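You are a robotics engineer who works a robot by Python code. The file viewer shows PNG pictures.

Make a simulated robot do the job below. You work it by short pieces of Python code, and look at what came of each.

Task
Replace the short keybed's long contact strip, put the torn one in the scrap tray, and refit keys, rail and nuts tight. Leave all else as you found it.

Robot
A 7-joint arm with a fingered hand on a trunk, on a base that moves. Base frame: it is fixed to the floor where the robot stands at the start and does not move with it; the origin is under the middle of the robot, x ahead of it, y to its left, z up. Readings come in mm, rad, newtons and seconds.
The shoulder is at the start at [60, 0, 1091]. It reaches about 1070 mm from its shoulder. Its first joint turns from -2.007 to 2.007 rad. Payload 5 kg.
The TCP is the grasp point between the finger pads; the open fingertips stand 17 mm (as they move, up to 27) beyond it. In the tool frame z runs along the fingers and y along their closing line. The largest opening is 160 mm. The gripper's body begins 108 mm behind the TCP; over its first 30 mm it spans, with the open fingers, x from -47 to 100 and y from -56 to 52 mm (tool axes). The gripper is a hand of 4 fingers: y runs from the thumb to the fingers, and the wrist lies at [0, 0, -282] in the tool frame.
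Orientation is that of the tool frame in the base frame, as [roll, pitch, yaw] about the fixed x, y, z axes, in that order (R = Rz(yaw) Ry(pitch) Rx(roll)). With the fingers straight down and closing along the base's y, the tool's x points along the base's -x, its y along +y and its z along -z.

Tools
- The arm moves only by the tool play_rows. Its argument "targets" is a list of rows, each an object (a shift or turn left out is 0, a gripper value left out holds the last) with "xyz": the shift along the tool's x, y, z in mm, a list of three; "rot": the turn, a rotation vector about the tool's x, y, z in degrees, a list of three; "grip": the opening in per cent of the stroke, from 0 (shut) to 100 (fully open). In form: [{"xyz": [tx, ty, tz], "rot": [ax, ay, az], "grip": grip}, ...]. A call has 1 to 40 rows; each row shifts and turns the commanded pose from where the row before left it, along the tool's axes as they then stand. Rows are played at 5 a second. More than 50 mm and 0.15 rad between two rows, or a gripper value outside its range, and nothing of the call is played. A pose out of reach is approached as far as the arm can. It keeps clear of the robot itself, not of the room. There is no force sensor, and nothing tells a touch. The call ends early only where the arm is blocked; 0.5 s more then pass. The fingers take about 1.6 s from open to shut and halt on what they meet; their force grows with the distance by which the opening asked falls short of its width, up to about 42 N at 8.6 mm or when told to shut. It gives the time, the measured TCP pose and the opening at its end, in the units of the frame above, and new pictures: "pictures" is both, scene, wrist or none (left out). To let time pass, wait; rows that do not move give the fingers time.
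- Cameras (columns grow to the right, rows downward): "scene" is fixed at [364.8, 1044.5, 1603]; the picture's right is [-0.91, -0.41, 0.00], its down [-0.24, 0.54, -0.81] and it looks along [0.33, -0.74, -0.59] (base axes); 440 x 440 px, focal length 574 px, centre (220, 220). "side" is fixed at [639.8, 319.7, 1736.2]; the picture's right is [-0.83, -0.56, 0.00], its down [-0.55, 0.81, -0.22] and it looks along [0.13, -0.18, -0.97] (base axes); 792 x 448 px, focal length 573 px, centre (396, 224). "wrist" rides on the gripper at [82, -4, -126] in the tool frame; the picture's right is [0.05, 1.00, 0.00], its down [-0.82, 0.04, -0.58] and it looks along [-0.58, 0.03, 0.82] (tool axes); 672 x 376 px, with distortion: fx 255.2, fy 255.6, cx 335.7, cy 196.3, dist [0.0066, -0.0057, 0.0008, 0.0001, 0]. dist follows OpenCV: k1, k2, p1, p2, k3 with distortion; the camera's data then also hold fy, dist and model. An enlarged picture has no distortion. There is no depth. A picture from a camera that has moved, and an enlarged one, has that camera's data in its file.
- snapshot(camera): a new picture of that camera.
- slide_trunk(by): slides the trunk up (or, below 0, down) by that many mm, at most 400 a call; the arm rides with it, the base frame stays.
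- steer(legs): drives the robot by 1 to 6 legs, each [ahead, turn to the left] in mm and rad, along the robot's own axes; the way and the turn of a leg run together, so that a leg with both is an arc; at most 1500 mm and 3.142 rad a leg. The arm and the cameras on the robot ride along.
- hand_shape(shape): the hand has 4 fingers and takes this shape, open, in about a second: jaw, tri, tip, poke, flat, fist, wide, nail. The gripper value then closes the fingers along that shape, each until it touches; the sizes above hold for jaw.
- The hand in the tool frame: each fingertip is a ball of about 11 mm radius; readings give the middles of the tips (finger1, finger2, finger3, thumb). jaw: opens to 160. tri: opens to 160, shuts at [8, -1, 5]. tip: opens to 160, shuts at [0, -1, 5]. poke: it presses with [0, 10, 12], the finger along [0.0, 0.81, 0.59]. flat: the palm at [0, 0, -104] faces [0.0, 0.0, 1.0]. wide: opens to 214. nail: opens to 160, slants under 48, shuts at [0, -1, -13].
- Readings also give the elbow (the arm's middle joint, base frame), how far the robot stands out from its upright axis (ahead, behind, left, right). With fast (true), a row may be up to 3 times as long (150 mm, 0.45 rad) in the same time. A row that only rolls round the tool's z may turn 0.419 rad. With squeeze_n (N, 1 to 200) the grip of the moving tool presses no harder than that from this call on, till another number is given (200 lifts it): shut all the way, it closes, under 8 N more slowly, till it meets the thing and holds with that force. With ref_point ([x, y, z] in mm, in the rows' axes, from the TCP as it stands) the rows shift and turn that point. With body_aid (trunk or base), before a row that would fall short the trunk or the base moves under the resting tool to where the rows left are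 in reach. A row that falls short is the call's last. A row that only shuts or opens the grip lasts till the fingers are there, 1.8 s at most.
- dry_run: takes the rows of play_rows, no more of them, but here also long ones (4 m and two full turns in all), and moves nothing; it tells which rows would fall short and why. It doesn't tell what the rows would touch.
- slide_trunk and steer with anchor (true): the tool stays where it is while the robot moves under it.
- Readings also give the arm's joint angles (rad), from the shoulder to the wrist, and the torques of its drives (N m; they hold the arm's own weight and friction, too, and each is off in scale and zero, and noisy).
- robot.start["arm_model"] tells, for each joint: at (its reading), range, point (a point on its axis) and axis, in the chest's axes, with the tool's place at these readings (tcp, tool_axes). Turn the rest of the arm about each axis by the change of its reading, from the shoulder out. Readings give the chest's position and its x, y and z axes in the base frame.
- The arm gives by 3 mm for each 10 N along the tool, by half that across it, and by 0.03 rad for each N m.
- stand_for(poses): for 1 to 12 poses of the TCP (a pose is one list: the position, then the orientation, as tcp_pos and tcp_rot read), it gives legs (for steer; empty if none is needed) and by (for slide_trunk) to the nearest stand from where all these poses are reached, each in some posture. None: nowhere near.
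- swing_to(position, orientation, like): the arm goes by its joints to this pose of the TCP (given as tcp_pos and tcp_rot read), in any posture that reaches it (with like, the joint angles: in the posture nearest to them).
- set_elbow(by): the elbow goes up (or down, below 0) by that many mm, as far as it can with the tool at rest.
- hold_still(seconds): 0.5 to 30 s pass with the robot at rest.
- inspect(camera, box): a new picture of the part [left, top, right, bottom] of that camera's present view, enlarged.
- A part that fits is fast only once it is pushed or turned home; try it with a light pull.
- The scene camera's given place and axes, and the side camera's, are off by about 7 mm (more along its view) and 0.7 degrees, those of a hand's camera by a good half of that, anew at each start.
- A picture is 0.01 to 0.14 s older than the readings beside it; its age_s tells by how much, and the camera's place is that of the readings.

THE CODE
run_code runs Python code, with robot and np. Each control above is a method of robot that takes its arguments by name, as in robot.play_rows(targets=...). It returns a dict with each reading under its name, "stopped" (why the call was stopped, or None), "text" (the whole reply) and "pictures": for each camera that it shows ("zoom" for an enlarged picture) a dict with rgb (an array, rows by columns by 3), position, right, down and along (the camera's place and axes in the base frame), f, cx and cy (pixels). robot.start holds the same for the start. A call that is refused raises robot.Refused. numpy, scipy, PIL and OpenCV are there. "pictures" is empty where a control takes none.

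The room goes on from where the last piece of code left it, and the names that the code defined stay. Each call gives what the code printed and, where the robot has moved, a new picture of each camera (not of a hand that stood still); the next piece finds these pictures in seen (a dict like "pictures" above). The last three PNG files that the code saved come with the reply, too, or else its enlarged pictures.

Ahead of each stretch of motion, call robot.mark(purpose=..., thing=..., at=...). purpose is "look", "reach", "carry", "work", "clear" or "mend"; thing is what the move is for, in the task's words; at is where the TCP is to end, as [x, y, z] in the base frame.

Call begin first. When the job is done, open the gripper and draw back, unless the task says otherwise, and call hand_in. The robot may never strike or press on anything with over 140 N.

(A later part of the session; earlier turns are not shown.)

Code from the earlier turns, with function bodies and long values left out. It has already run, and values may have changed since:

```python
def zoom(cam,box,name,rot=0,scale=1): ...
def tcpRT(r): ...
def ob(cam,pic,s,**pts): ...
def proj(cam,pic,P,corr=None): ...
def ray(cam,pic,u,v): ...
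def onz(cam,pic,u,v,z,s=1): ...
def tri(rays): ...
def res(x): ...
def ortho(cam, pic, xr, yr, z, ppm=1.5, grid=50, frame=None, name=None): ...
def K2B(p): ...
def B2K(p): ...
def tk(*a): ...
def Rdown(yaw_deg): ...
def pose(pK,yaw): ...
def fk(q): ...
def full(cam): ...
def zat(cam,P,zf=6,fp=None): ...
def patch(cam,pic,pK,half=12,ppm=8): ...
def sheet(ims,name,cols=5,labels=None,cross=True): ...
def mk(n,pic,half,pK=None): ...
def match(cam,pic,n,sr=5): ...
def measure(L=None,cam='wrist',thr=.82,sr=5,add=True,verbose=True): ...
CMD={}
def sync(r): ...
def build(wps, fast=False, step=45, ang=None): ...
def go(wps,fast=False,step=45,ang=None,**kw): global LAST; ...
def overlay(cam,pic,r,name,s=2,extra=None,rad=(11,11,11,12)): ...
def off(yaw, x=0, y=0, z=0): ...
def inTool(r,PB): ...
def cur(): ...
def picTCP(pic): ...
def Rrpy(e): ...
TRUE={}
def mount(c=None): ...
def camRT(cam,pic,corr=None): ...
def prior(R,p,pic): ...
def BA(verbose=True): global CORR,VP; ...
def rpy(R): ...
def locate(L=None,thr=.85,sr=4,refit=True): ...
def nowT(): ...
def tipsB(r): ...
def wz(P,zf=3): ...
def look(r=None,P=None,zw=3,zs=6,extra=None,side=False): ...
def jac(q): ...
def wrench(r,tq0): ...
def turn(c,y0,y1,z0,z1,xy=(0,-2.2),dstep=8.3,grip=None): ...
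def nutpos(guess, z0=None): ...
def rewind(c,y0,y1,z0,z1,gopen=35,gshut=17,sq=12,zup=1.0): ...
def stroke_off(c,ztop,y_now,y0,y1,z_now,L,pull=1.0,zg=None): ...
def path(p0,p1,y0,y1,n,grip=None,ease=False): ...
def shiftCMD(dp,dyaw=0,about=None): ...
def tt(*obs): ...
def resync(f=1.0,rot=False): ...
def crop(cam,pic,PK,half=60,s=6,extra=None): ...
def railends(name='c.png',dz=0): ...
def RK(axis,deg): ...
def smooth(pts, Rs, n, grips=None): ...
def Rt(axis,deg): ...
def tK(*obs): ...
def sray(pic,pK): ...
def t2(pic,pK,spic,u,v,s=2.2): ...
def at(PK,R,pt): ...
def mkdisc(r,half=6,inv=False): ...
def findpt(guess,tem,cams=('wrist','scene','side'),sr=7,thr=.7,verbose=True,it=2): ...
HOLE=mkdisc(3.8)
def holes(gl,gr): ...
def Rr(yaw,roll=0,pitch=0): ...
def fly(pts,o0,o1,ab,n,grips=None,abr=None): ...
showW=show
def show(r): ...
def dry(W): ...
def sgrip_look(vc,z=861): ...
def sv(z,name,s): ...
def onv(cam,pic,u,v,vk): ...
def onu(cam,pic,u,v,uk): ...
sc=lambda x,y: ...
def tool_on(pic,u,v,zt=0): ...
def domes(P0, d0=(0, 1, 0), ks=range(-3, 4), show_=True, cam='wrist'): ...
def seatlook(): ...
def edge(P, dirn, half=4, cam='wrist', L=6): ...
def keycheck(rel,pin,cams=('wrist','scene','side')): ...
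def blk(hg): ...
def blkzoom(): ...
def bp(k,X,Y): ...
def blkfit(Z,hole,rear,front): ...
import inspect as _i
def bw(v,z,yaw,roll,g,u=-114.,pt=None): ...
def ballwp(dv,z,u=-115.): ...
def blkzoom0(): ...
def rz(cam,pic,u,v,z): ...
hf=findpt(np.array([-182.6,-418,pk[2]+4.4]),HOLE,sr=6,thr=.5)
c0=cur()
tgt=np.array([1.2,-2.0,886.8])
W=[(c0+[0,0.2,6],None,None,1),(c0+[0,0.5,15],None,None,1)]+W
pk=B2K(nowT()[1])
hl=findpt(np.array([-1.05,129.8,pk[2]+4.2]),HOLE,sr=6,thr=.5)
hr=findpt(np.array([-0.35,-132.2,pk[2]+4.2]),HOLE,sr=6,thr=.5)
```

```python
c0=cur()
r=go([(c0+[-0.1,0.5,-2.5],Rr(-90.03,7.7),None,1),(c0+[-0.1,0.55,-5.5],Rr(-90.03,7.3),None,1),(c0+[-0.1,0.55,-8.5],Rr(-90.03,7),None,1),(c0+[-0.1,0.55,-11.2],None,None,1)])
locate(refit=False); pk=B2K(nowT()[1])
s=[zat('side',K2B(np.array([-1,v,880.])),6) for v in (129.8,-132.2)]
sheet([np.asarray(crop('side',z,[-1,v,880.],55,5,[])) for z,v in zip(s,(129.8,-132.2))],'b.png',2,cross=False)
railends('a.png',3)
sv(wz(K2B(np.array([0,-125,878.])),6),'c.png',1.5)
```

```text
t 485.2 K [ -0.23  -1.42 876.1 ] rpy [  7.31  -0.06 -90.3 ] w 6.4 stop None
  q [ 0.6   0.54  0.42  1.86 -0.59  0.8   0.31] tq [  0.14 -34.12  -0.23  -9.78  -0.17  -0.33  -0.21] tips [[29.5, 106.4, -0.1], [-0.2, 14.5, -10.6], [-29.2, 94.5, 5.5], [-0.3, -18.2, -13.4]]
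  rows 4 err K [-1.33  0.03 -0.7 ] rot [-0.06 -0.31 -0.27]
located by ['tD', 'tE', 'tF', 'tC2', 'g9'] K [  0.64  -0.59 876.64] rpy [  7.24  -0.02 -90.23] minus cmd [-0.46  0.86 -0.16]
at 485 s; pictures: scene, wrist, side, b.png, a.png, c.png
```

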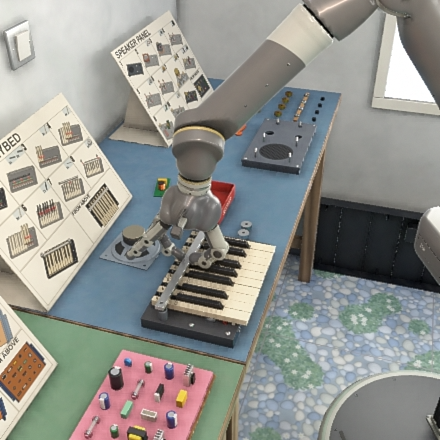

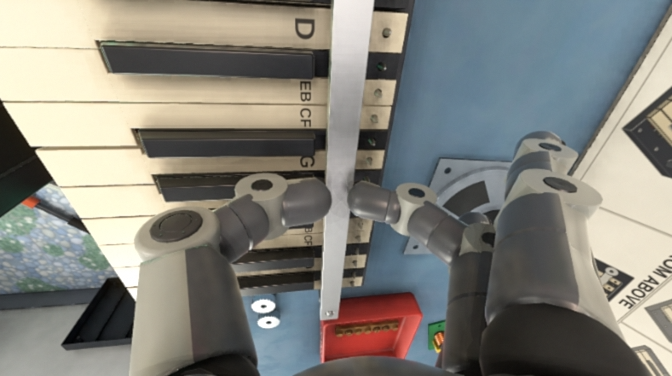

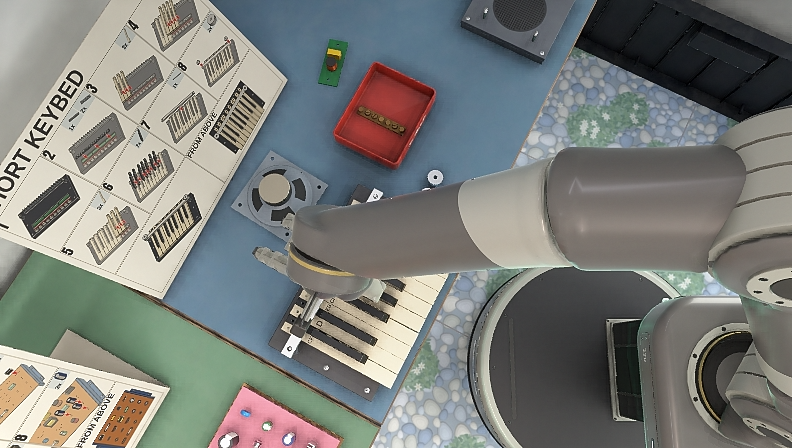

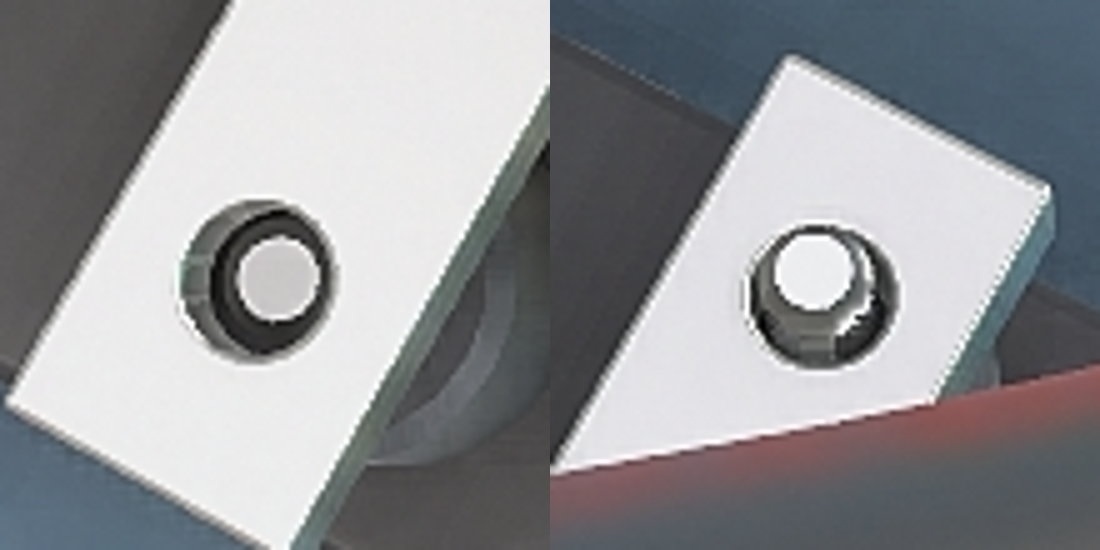

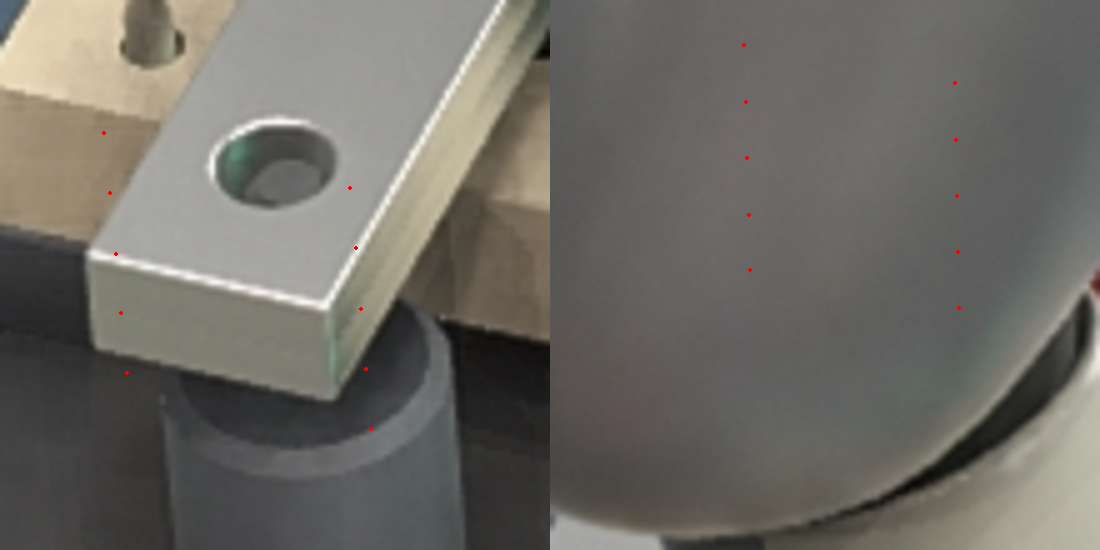

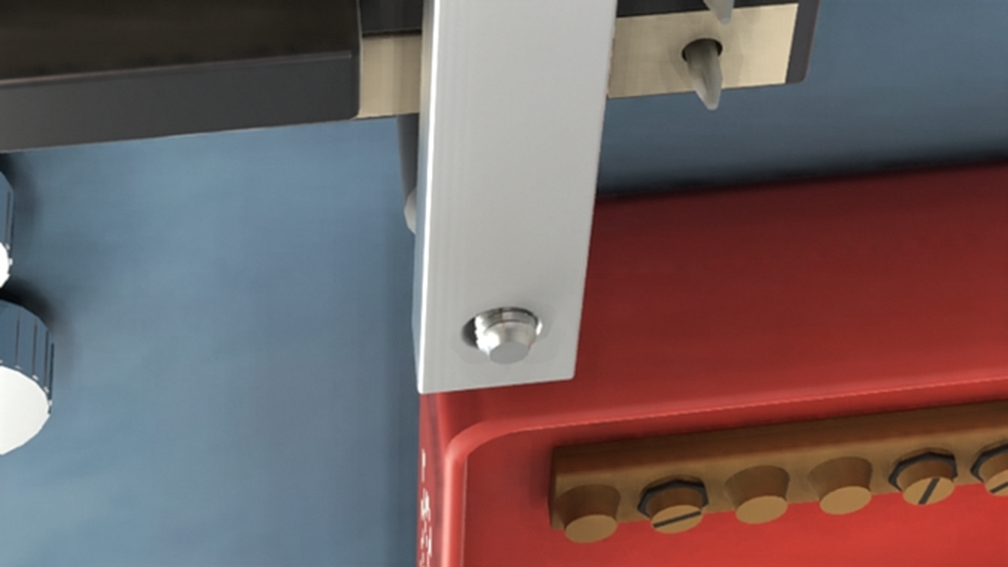

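```python
robot.mark(purpose='clear',thing='rail',at=K2B(cur()).tolist())
r=go([(None,None,20,1)])
locate(refit=False)
s=[zat('side',K2B(np.array([-1,v,872.])),6) for v in (129.8,-132.2)]
sheet([np.asarray(crop('side',z,[-1,v,872.],55,5,[])) for z,v in zip(s,(129.8,-132.2))],'b.png',2,cross=False)
railends('a.png',0)
sv(wz(K2B(np.array([0,-125,872.])),6),'c.png',1.5)
```

```text
t 486.5 K [ -0.42  -1.4  876.4 ] rpy [  7.31  -0.06 -90.3 ] w 20.1 stop None
  q [ 0.6   0.54  0.42  1.86 -0.59  0.8   0.31] tq [  0.48 -33.57  -0.07  -9.32  -0.16  -0.17  -0.26] tips [[30.3, 119.1, -9.6], [0.1, 20.5, -10.0], [-29.9, 122.9, -14.0], [0.2, -22.5, -13.4]]
  rows 1 err K [-1.52  0.05 -0.4 ] rot [-0.06 -0.31 -0.27]
located by ['tD', 'tE', 'tF', 'tG', 'tC2', 'g9'] K [  0.43  -0.55 876.84] rpy [  7.24  -0.03 -90.23] minus cmd [-0.67  0.9   0.04]
at 487 s; pictures: scene, wrist, side, b.png, a.png, c.png
```

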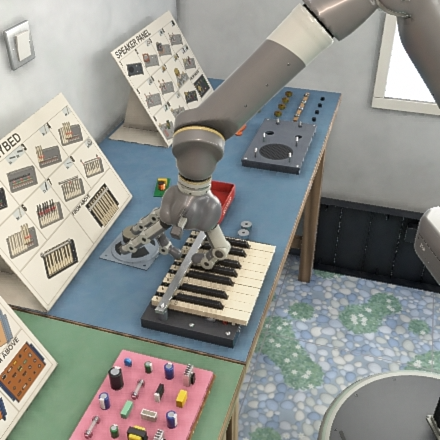

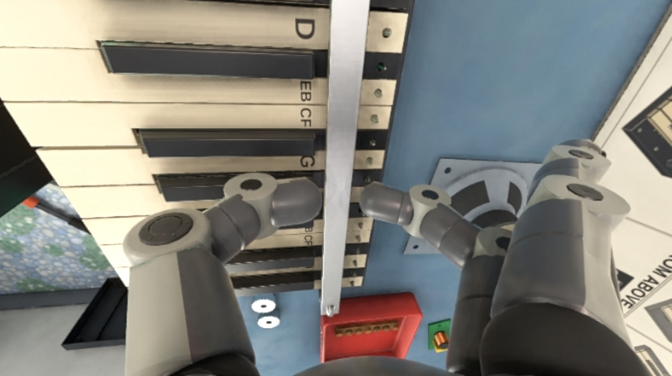

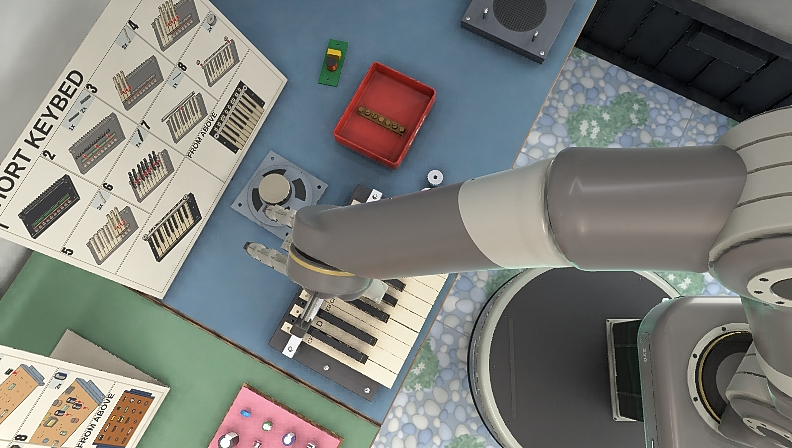

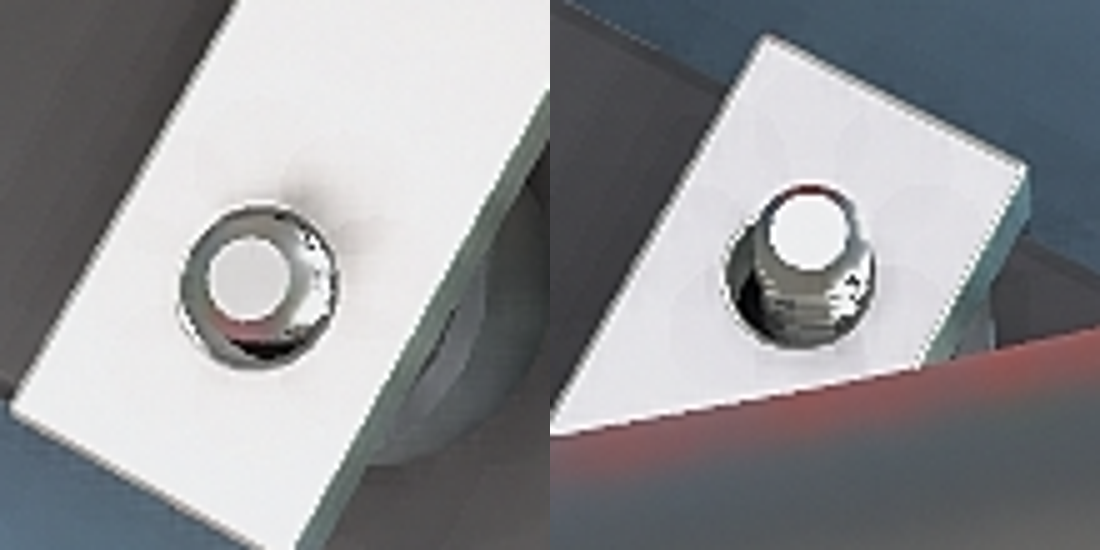

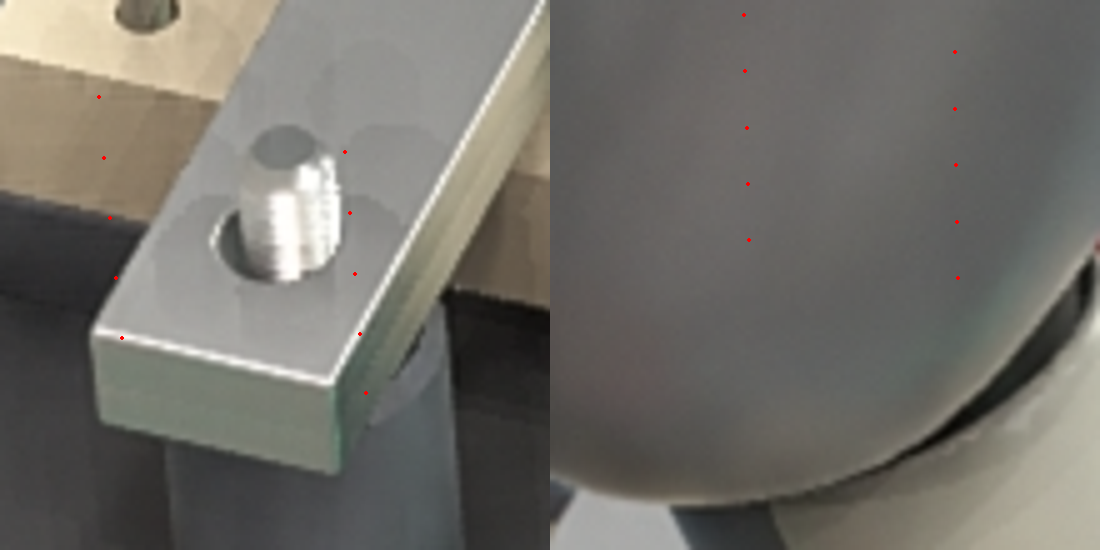

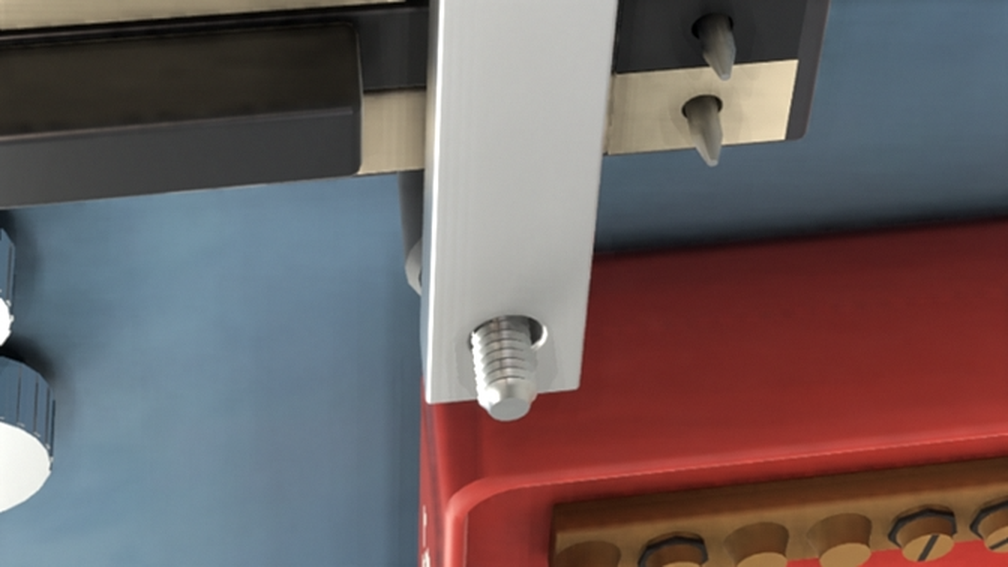

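```python
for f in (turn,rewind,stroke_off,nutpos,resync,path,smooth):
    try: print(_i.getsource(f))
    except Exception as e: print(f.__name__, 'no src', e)
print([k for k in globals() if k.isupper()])
z=zat('scene',K2B(np.array([-60,-200,830.])),6); sv(z,'a.png',2)
z=wz(K2B(np.array([-66,-200,830.])),6); sv(z,'b.png',1.5)
```

```text
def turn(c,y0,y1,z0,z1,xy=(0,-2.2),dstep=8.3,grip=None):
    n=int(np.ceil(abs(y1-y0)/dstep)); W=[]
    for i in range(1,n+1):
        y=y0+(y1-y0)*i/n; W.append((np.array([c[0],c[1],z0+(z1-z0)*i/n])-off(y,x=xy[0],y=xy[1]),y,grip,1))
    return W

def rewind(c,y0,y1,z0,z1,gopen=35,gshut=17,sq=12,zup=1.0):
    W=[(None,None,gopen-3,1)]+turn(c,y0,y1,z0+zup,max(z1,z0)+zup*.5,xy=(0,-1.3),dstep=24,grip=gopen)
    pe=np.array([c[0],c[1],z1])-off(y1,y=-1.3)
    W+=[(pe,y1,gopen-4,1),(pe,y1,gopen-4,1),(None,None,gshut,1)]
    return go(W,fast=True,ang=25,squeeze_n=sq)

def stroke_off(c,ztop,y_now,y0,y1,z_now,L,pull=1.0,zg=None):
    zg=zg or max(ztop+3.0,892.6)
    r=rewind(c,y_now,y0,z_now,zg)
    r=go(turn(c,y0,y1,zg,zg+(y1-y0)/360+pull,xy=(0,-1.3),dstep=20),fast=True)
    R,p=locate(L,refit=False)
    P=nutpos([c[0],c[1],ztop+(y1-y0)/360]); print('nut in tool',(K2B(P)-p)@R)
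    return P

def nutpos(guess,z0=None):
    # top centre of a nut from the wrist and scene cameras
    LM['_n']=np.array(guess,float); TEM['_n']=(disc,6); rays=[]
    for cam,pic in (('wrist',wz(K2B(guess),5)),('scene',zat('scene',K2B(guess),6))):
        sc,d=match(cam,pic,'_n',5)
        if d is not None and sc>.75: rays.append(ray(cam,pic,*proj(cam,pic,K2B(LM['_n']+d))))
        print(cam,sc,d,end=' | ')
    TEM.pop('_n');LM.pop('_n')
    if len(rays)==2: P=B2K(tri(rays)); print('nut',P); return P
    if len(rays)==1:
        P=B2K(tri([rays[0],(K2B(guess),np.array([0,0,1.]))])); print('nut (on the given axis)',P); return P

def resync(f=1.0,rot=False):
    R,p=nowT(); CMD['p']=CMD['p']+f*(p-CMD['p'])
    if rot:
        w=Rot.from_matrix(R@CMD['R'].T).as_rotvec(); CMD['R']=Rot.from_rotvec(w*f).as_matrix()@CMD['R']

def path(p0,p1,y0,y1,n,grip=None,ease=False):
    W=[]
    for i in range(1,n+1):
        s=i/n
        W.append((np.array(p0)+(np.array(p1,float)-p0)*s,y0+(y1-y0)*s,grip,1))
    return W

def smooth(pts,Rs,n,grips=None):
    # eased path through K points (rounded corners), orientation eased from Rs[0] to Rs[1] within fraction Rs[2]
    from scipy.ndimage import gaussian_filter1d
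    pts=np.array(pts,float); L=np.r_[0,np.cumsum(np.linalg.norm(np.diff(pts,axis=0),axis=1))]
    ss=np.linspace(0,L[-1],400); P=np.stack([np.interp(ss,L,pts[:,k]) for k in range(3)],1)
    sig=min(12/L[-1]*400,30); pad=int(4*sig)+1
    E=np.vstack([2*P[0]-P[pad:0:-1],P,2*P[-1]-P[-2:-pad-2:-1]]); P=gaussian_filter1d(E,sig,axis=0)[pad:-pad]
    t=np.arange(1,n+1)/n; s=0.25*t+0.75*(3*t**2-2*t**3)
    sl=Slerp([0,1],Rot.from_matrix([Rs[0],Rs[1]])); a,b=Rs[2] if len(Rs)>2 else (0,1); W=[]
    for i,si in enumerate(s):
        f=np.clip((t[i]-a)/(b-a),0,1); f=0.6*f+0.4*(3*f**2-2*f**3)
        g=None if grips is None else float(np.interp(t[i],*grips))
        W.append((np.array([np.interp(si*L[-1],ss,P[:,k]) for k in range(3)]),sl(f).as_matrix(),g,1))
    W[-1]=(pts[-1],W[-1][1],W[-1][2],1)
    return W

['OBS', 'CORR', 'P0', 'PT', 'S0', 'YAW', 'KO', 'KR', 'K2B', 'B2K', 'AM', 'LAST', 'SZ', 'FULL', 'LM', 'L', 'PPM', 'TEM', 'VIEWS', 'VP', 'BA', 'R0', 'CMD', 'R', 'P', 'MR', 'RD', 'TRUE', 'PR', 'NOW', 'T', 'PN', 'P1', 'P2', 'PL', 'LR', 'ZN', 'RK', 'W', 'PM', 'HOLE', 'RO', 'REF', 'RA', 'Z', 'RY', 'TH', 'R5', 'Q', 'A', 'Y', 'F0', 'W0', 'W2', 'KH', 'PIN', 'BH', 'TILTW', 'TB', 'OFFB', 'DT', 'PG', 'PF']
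at 487 s; pictures: a.png, b.png
```

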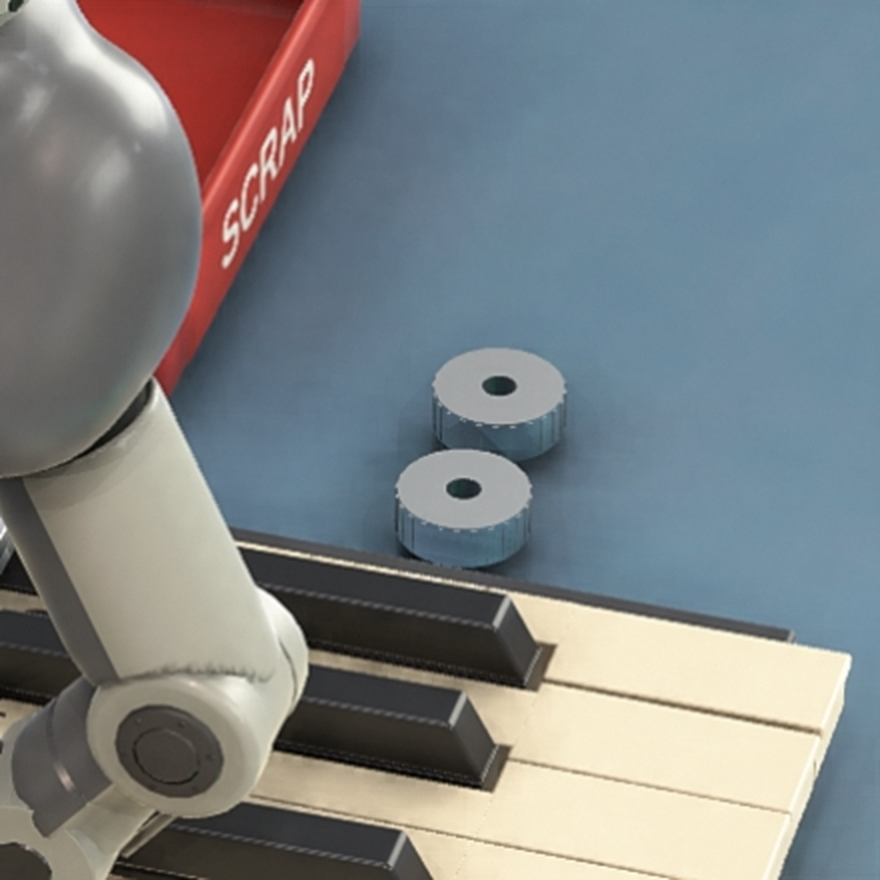

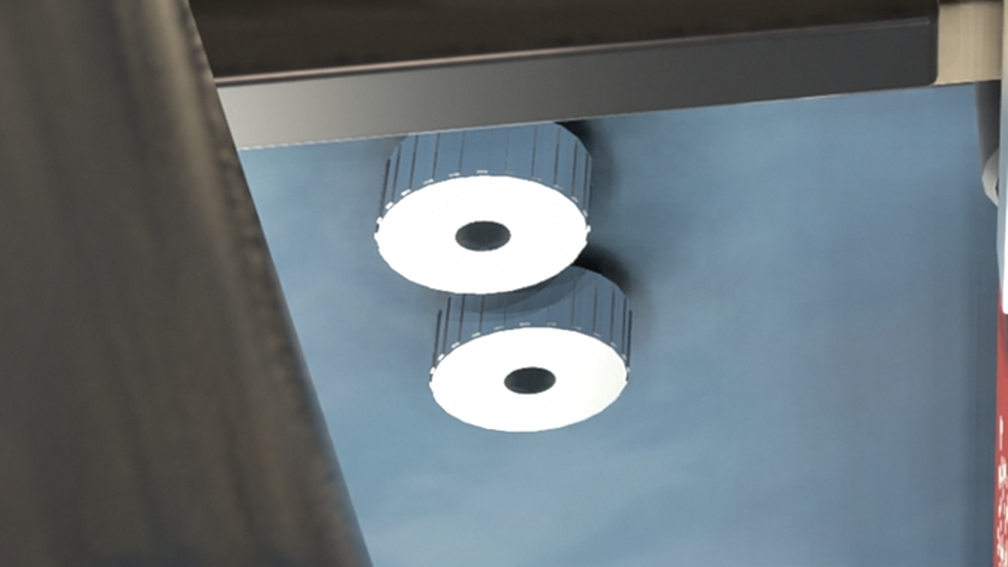

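```python
zs=zat('scene',K2B(np.array([-60,-200,830.])),6); zw=wz(K2B(np.array([-66,-200,830.])),6)
N1=B2K(tri([ray('scene',zs,463.5/2,488.5/2),ray('wrist',zw,483/1.5,235.5/1.5)]))
N2=B2K(tri([ray('scene',zs,499.5/2,385.5/2),ray('wrist',zw,529.5/1.5,380/1.5)]))
print(N1,N2)
print(nutpos(N1),nutpos(N2))
print('dia',rz('scene',zs,395.5/2,489/2,N1[2])-rz('scene',zs,531.5/2,489/2,N1[2]), 'hole',rz('scene',zs,446.5/2,489/2,N1[2])-rz('scene',zs,480.5/2,489/2,N1[2]))
# height: near bottom rim
for zz in (820.6,821.6,819.6): print(zz,rz('scene',zs,489/2,459/2,zz) if 0 else rz('scene',zs,463/2,566/2,zz), rz('scene',zs,463/2,529/2,N1[2]))
# stud tips
zl=zat('scene',K2B(np.array([-1,129.8,878.])),6); sv(zl,'a.png',2)
zr=zat('side',K2B(np.array([-1,129.8,878.])),6); sv(zr,'b.png',1.5)
```

```text
[ -67.57 -182.86  833.17] [ -65.18 -216.72  833.06]
wrist 0.99058855 [-0.03 -0.12  0.  ] | scene 0.98210365 [-0.12  0.06  0.  ] | nut [ -67.63 -183.01  833.08]
wrist 0.98834425 [ 0.   -0.06  0.  ] | scene 0.98207307 [0.03 0.1  0.  ] | nut [ -65.16 -216.56  833.15]
[ -67.63 -183.01  833.08] [ -65.16 -216.56  833.15]
dia [24.3   7.53  0.  ] hole [6.08 1.88 0.  ]
820.6 [ -69.7  -175.78  820.6 ] [ -70.89 -170.72  833.17]
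821.6 [ -70.04 -174.51  821.6 ] [ -70.89 -170.72  833.17]
819.6 [ -69.36 -177.05  819.6 ] [ -70.89 -170.72  833.17]
at 487 s; pictures: a.png, b.png
```

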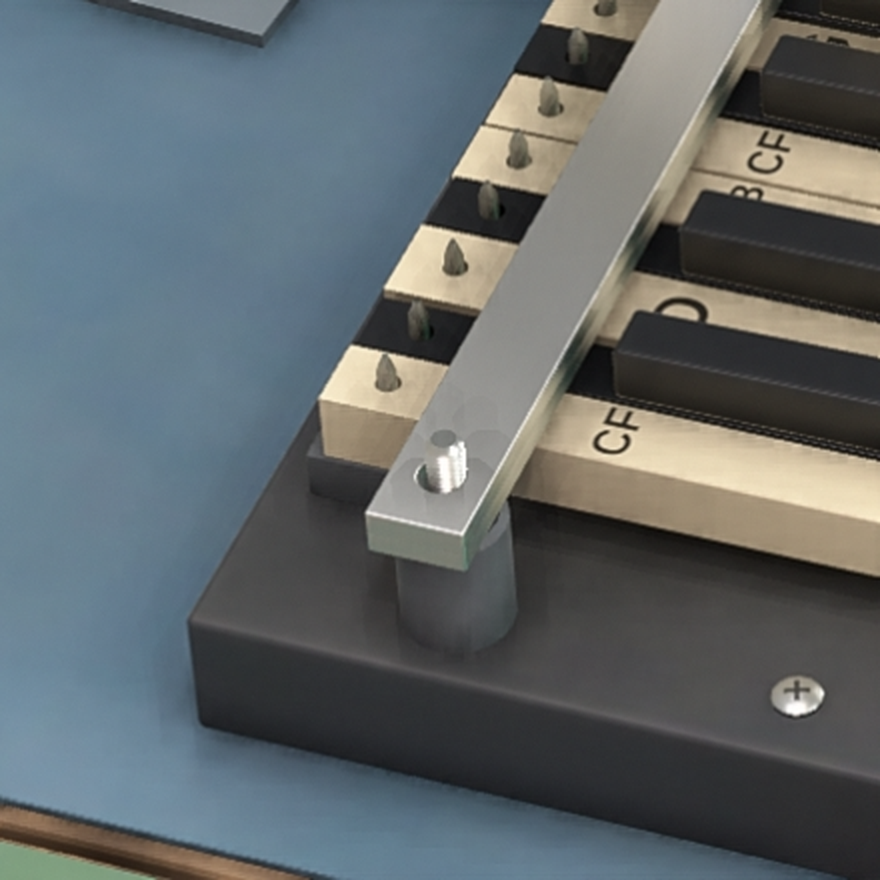

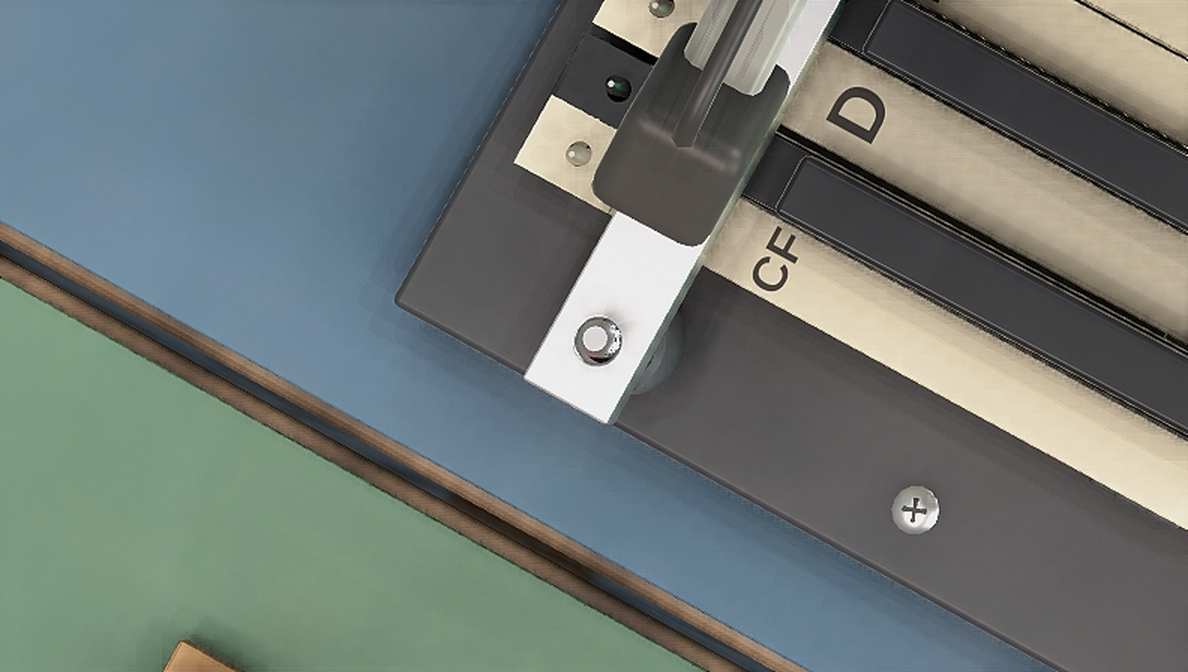

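```python
for k in ('PN','P1','P2','PL','ZN','PM','LR'):
    v=globals()[k]; print(k, v if np.size(v)<12 else type(v))
# earlier views: time order of hand poses
for v in sorted(TRUE)[:60]:
    R_,p_=TRUE[v]; print(v,np.round(B2K(p_),1),np.round(rpy(R_),0))
```

```text
PN {'L': array([ -65.29, -217.8 ]), 'R': array([ -66., -183.])}
P1 [ -65.6  -217.21  845.43]
P2 [ -67.   -183.53  834.27]
PL [ -65.29 -217.8   831.36]
ZN 831.357531624343
PM [  0.  -1. -13.]
LR ['tE2', 'tD2', 'tC2', 'tB', 'tA', 'scrRR', 'scrFR']
0 [-242.4 -228.6  942.1] [ 0. -0. -6.]
1 [-98.2 139.  941.5] [-0.  0. 28.]
2 [-51.2 135.  938.5] [  -0.    0. -105.]
3 [ -2.4 128.4 914.9] [  0.  -0. 110.]
4 [ -2.5 129.8 890.6] [-0. -0. 90.]
5 [ -3.6 135.7 888.2] [-0. -0. 90.]
6 [ -6.6 133.2 888.8] [  0.  -0. 127.]
7 [ -2.7 127.6 890.7] [  0.  -0. 152.]
8 [ -5.1 130.3 889.4] [  0.  -1. 152.]
9 [ -2.  128.6 892.8] [ -0.  -0. 152.]
10 [ -1.2 130.7 893.9] [-0. -0. 43.]
11 [ -2.2 130.2 894.4] [  0.  -0. 100.]
12 [ -2.4 129.3 891.6] [ 0. -0. 90.]
13 [ -2.4 129.3 894.2] [-0.  0. 97.]
14 [ -2.5 129.4 894.9] [ 0.  0. 97.]
15 [ -2.6 129.4 894.9] [ 0.  0. 98.]
16 [ -2.7 128.7 895. ] [-0.  0. 98.]
17 [ -65.9 -217.8  850.2] [-0.  0. 91.]
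18 [  -1.4 -131.4  899.5] [-0.  0. 65.]
19 [  -0.8 -132.   893.5] [-0.  0. 71.]
20 [  -1.  -132.5  894.7] [ 0.  0. 70.]
21 [  -1.1 -132.4  895.7] [-0.  0. 70.]
22 [  -1.7 -132.5  896.7] [-0. -0. 70.]
23 [   0.6 -132.8  895.3] [  0.  -0. -90.]
24 [ -0.5  45.1 885.9] [ -0.  -0. -90.]
25 [  0.2  44.4 868.4] [  0.  -0. -90.]
26 [ -2.2  44.7 866.1] [  0.  -0. -90.]
27 [ -1.8  44.6 870.1] [ -0.  -0. -90.]
28 [ -1.7  44.8 873.5] [ -0.  -0. -90.]
29 [ -1.6  45.2 875.6] [ -0.  -1. -90.]
30 [ -2.3  44.7 887.6] [ -0.  -3. -90.]
31 [  18.5 -168.3  872.8] [ 10.  -0. -87.]
32 [-33.7 -48.7 877.2] [  -0.    0. -100.]
33 [-32.  -27.7 875.6] [  -0.    0. -103.]
34 [-32.  -27.7 875.6] [  -0.    0. -103.]
35 [-133.    25.1  871.9] [ 0. -0. 90.]
36 [-130.9   23.4  859.7] [  0. -12.  90.]
37 [-165.6  183.1  828.6] [ -0. -12.  90.]
38 [-130.7  -23.4  859. ] [-0. 12. 90.]
39 [-130.9  -26.8  869.9] [ 0. 12. 90.]
40 [-165.1  169.7  830.1] [ 0. 12. 90.]
41 [-88.4  -0.7 863.6] [ 5. -0. 90.]
42 [-88.5  -1.3 849.2] [ 4.  0. 90.]
43 [-88.7  -1.2 871.2] [ 3. -0. 90.]
44 [-89.3  -1.6 853.4] [ 3. -0. 91.]
45 [-88.7  -0.6 849.4] [ 3. -0. 91.]
46 [-88.2  -0.4 848.4] [ 4. -0. 90.]
47 [-164.4  170.2  828. ] [ 0. 12. 90.]
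48 [-165.7  169.7  842.8] [ 0. 12. 90.]
49 [-131.   -26.   880.4] [ 0. 12. 90.]
50 [-130.8  -24.9  861.5] [ 1. 12. 90.]
51 [-165.2  182.1  827.7] [ -0. -12.  90.]
52 [-131.9   23.9  880.5] [  1. -12.  90.]
53 [-131.3   22.7  862.2] [  1. -12.  90.]
54 [-52.2  14.2 879.9] [7. 0. 0.]
55 [-52.1 -15.4 879.2] [   7.   -0. -180.]
56 [-51.8 -15.6 867.7] [   7.    0. -180.]
57 [-44.2 -27.3 891. ] [  5.  -0. 180.]
58 [-45.  -29.5 870.8] [   5.    0. -180.]
59 [-45.1  -2.6 890. ] [   7.   -0. -180.]
at 487 s; pictures: none, as the robot has not moved
```

```python
N1=np.array([-67.6,-183.0,833.1]); N2=np.array([-65.2,-216.6,833.1])
c0=cur()
robot.mark(purpose='clear',thing='rail',at=K2B(c0+[-3,-12,38]).tolist())
r=go([(c0+[0,0,7],None,None,1),(c0+[0,-1,19],Rr(-90,5.5),None,1),(c0+[-1,-5,31],Rr(-90,2.5),None,1),(c0+[-3,-12,38],Rr(-90,0),None,1)])
robot.mark(purpose='reach',thing='right nut',at=K2B(N1+[0,0,5]).tolist())
r=robot.hand_shape(shape='tip'); LAST=r; CMD['g']=160; show(r)
c0=cur(); tgt=N1-off(-270,y=-1.3)+[0.7,-0.6,17]
W=fly([c0+[-4,-15,2],np.array([-45,-140,915]),tgt+[2,4,48],tgt+[0,0,15],tgt],(-90,0,0),(-270,0,0),(0.0,0.8),17,grips=([0,0.5,1],[160,37,37]))
showW(W)
print(robot.dry_run(targets=build(W,fast=True)[0])['text'][:200])
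```

```text
t 487.8 K [ -1.97 -13.2  914.1 ] rpy [  0.09   0.06 -89.9 ] w 19.9 stop None
  q [ 0.65  0.54  0.45  1.74 -0.57  1.08  0.11] tq [  0.23 -33.98  -0.4  -10.55  -0.18   0.16  -0.23] tips [[30.6, 120.9, -11.3], [0.1, 20.5, -10.0], [-29.4, 124.5, -15.5], [0.2, -22.5, -13.4]]
  rows 4 err K [-0.07  0.25 -0.7 ] rot [ 0.06 -0.09  0.1 ]
t 488.7 K [ -1.47 -13.25 913.8 ] rpy [  0.09  -0.06 -89.9 ] w 160.0 stop None
  q [ 0.64  0.54  0.44  1.74 -0.58  1.08  0.11] tq [  0.45 -35.13  -0.14 -10.41  -0.09  -0.02  -0.25] tips [[30.2, 124.3, -14.4], [0.2, 89.1, 7.5], [-29.4, 124.5, -15.5], [-0.5, -87.7, 5.7]]
[ -7.5 -32.9 916.7] 20.4 9.6 145.5
[-10.  -40.2 916.6] 7.7 11.3 131.1
[-13.4 -49.9 916.5] 10.3 12.8 116.6
[-17.5 -61.6 916.3] 12.4 13.9 102.1
[-22.2 -75.  916. ] 14.2 14.7 87.6
[-27.4 -89.7 915.8] 15.6 15.3 73.2
[ -32.8 -105.3  915.6] 16.5 15.5 58.7
[ -38.5 -121.4  915.2] 17.1 15.5 44.2
[ -44.7 -137.4  913.8] 17.1 15.1 37.0
[ -51.6 -152.2  909.6] 16.9 14.4 37.0
[ -58.7 -165.6  903.6] 16.3 13.5 37.0
[ -64.1 -175.7  895.7] 14.0 12.2 37.0
[ -66.7 -180.6  884.5] 12.5 10.7 37.0
[ -67.6 -182.4  872.7] 12.0 5.5 37.0
[ -68.  -183.2  862.5] 10.2 0.0 37.0
[ -68.1 -183.5  854.8] 7.7 0.0 37.0
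[ -68.2 -183.6  850.1] 4.8 0.0 37.0
every row is in reach
fingertips at the last pose, as now bent (base frame): [[620.0, 37.0, 864.0], [653.0, 71.0, 842.0], [615.0, 97.0, 864.0], [829.0, 91.0, 843.0]]
at 489 s; pictures: scene, wrist, side
```

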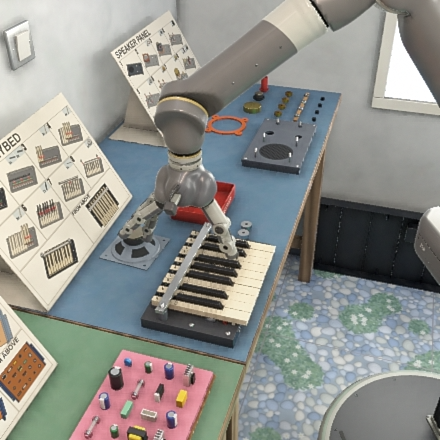

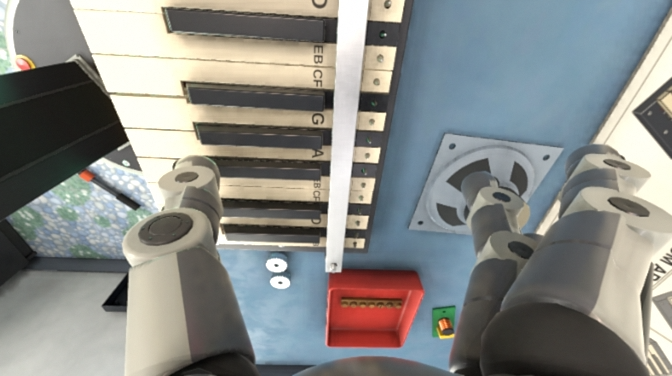

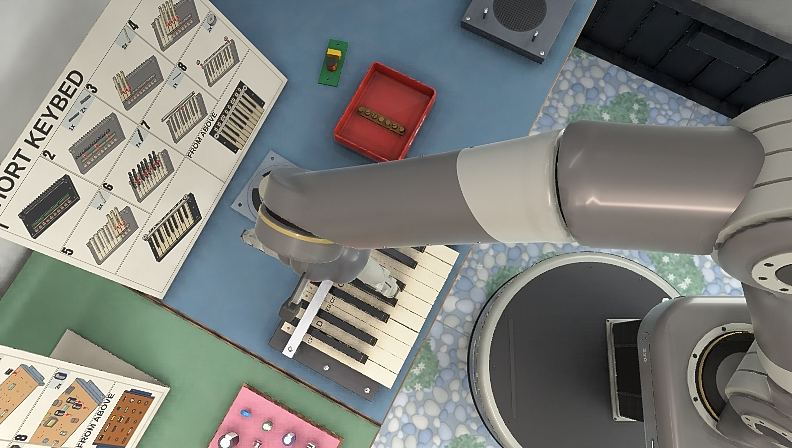

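```python
W2_=W+[(tgt+[0,0,-4.5],W[-1][1],37,1),(tgt+[0,0,-7.6],W[-1][1],37,1)]
r=go(W2_,fast=True)
locate(refit=False); pk=B2K(nowT()[1]); R_,p_=nowT()
P=nutpos(N1); print('nut in tool',(K2B(P)-p_)@R_)
a,b,c=look(P=N1,zw=3,zs=6)
```

```text
t 493.0 K [ -67.21 -183.81  841.5 ] rpy [-0.26 -0.06 90.13] w 36.9 stop None
  q [ 0.46  0.49 -0.19  2.01 -0.04  0.75  2.67] tq [  1.1  -31.04  -3.41  -8.8    0.01   0.13  -0.29] tips [[30.2, 124.3, -14.4], [-0.4, 29.5, 6.1], [-30.1, 124.7, -15.5], [-0.1, -31.5, 3.8]]
  rows 19 err K [ 0.99 -0.21 -1.  ] rot [ 0.06 -0.26  0.13]
located by ['tE2'] K [ -68.22 -182.98  841.81] rpy [-0.22 -0.09 90.11] minus cmd [-0.02  0.62 -0.69]
wrist 0.9964242 [ 0.04 -0.54  0.  ] | scene 0.9826622 [-0.06  0.11  0.  ] | nut [ -67.56 -183.33  832.77]
nut in tool [ 0.37 -0.63  9.05]
at 493 s; pictures: scene, wrist, side, a.png, b.png
```

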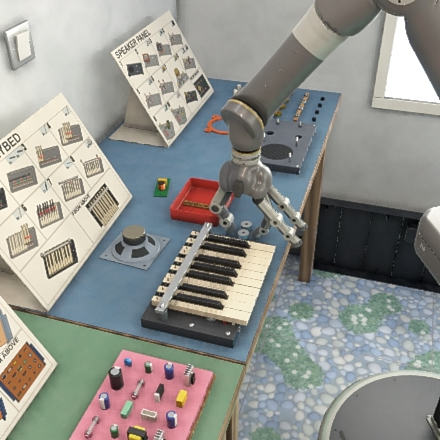

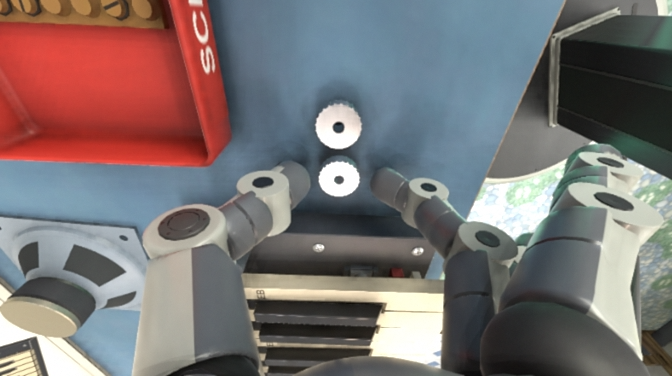

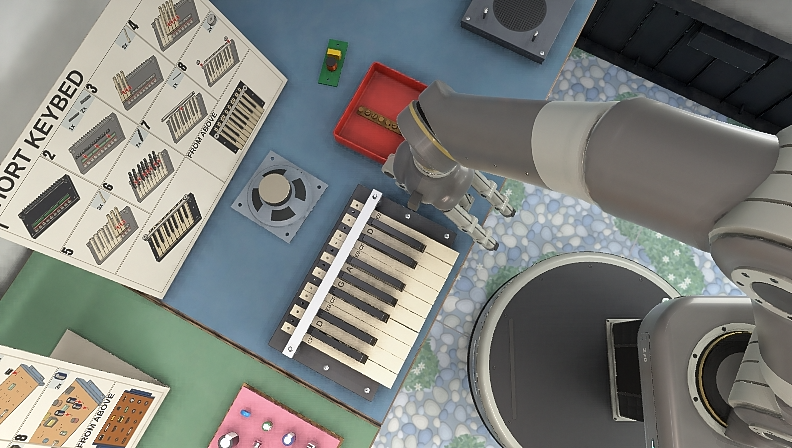

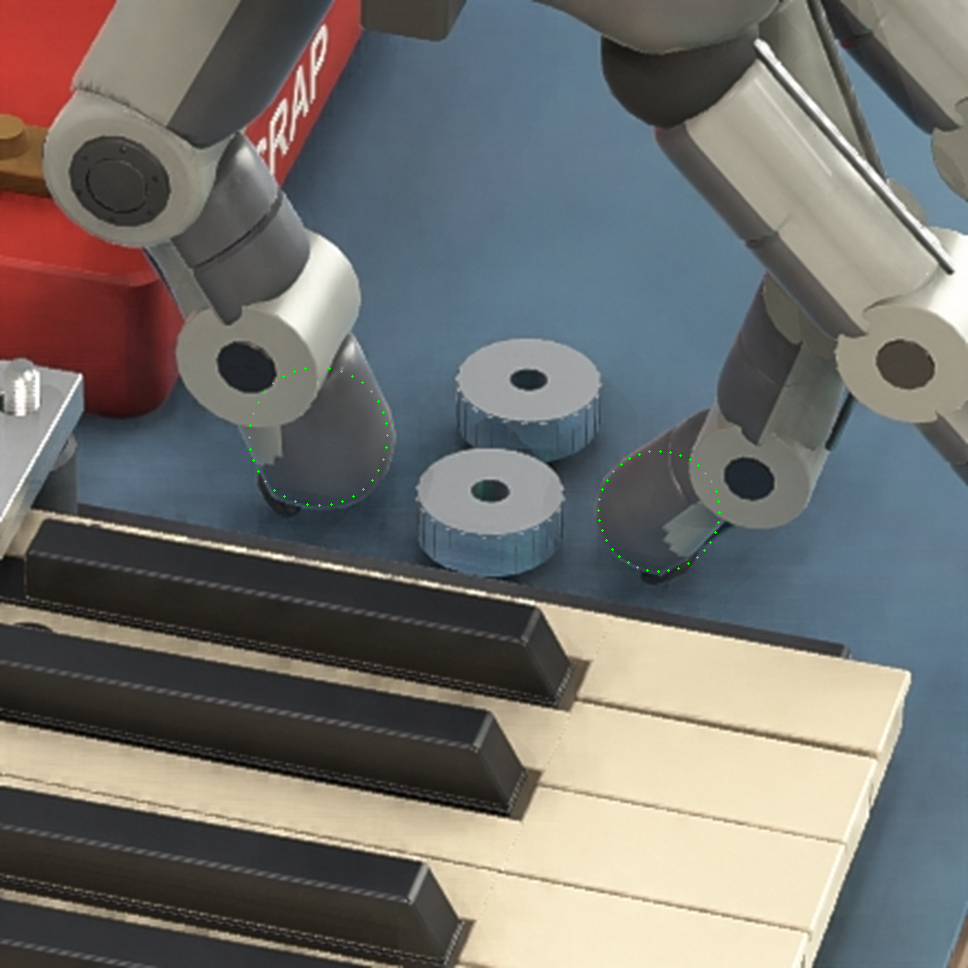

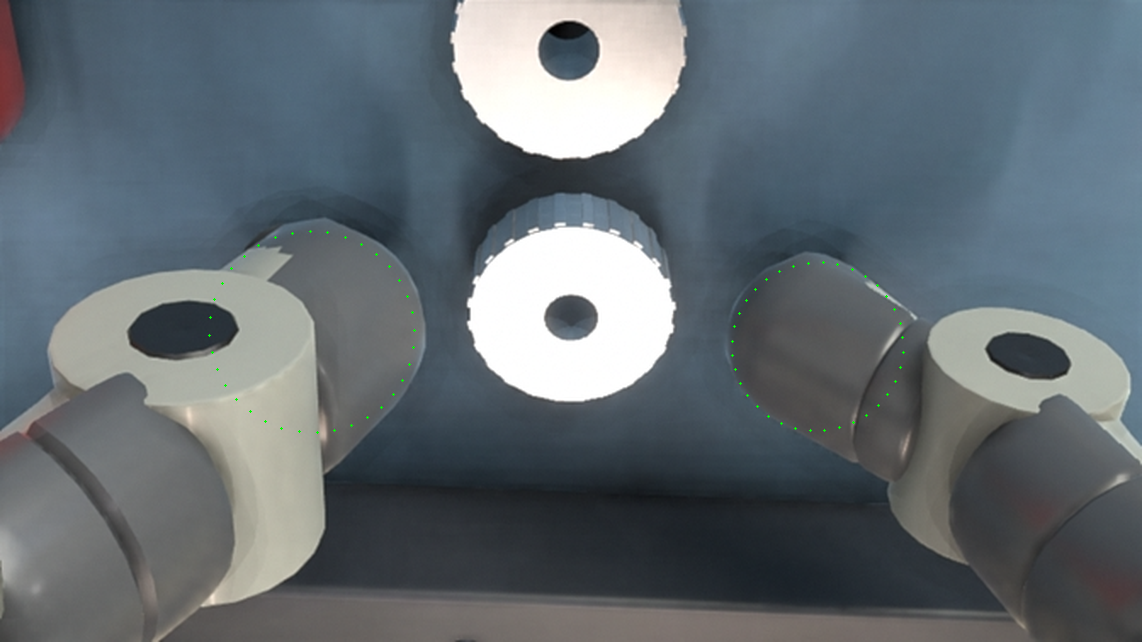

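```python
c0=cur()+[-0.6,-0.35,-3.9]
r=go([(c0,None,34,1),(c0,None,33,1),(c0,None,17,1),(c0+[0,0,3],None,None,1),(c0+[0,0,8],None,None,1),(c0+[0,0,15],None,None,1)],squeeze_n=12)
locate(refit=False); pk=B2K(nowT()[1]); R_,p_=nowT()
P=nutpos(pk+off(-270,0,-1.3,5.5)); print('nut in tool',(K2B(P)-p_)@R_)
a,b,c=look(P=P,zw=4,zs=6)
```

```text
t 495.4 K [ -69.5  -183.65  852.8 ] rpy [-0.26 -0.06 90.13] w 20.4 stop None
  q [ 0.46  0.47 -0.2   2.01 -0.05  0.78  2.66] tq [  0.28 -31.71  -3.57  -8.85  -0.15   0.35  -0.26] tips [[30.1, 100.0, 3.1], [0.4, 18.4, 4.8], [-30.2, 101.0, 1.7], [0.1, -23.0, 4.6]]
  rows 6 err K [-0.7  0.3 -0.8] rot [ 0.06 -0.26  0.13]
located by ['tE2'] K [ -69.46 -183.94  852.66] rpy [-0.21 -0.09 90.09] minus cmd [-0.66  0.01 -0.94]
wrist 0.9948566 [0.25 0.34 0.  ] | scene 0.9702155 [0.5  0.59 0.  ] | nut [ -67.77 -183.5   847.05]
nut in tool [-0.43 -1.67  5.61]
at 495 s; pictures: scene, wrist, side, a.png, b.png
```

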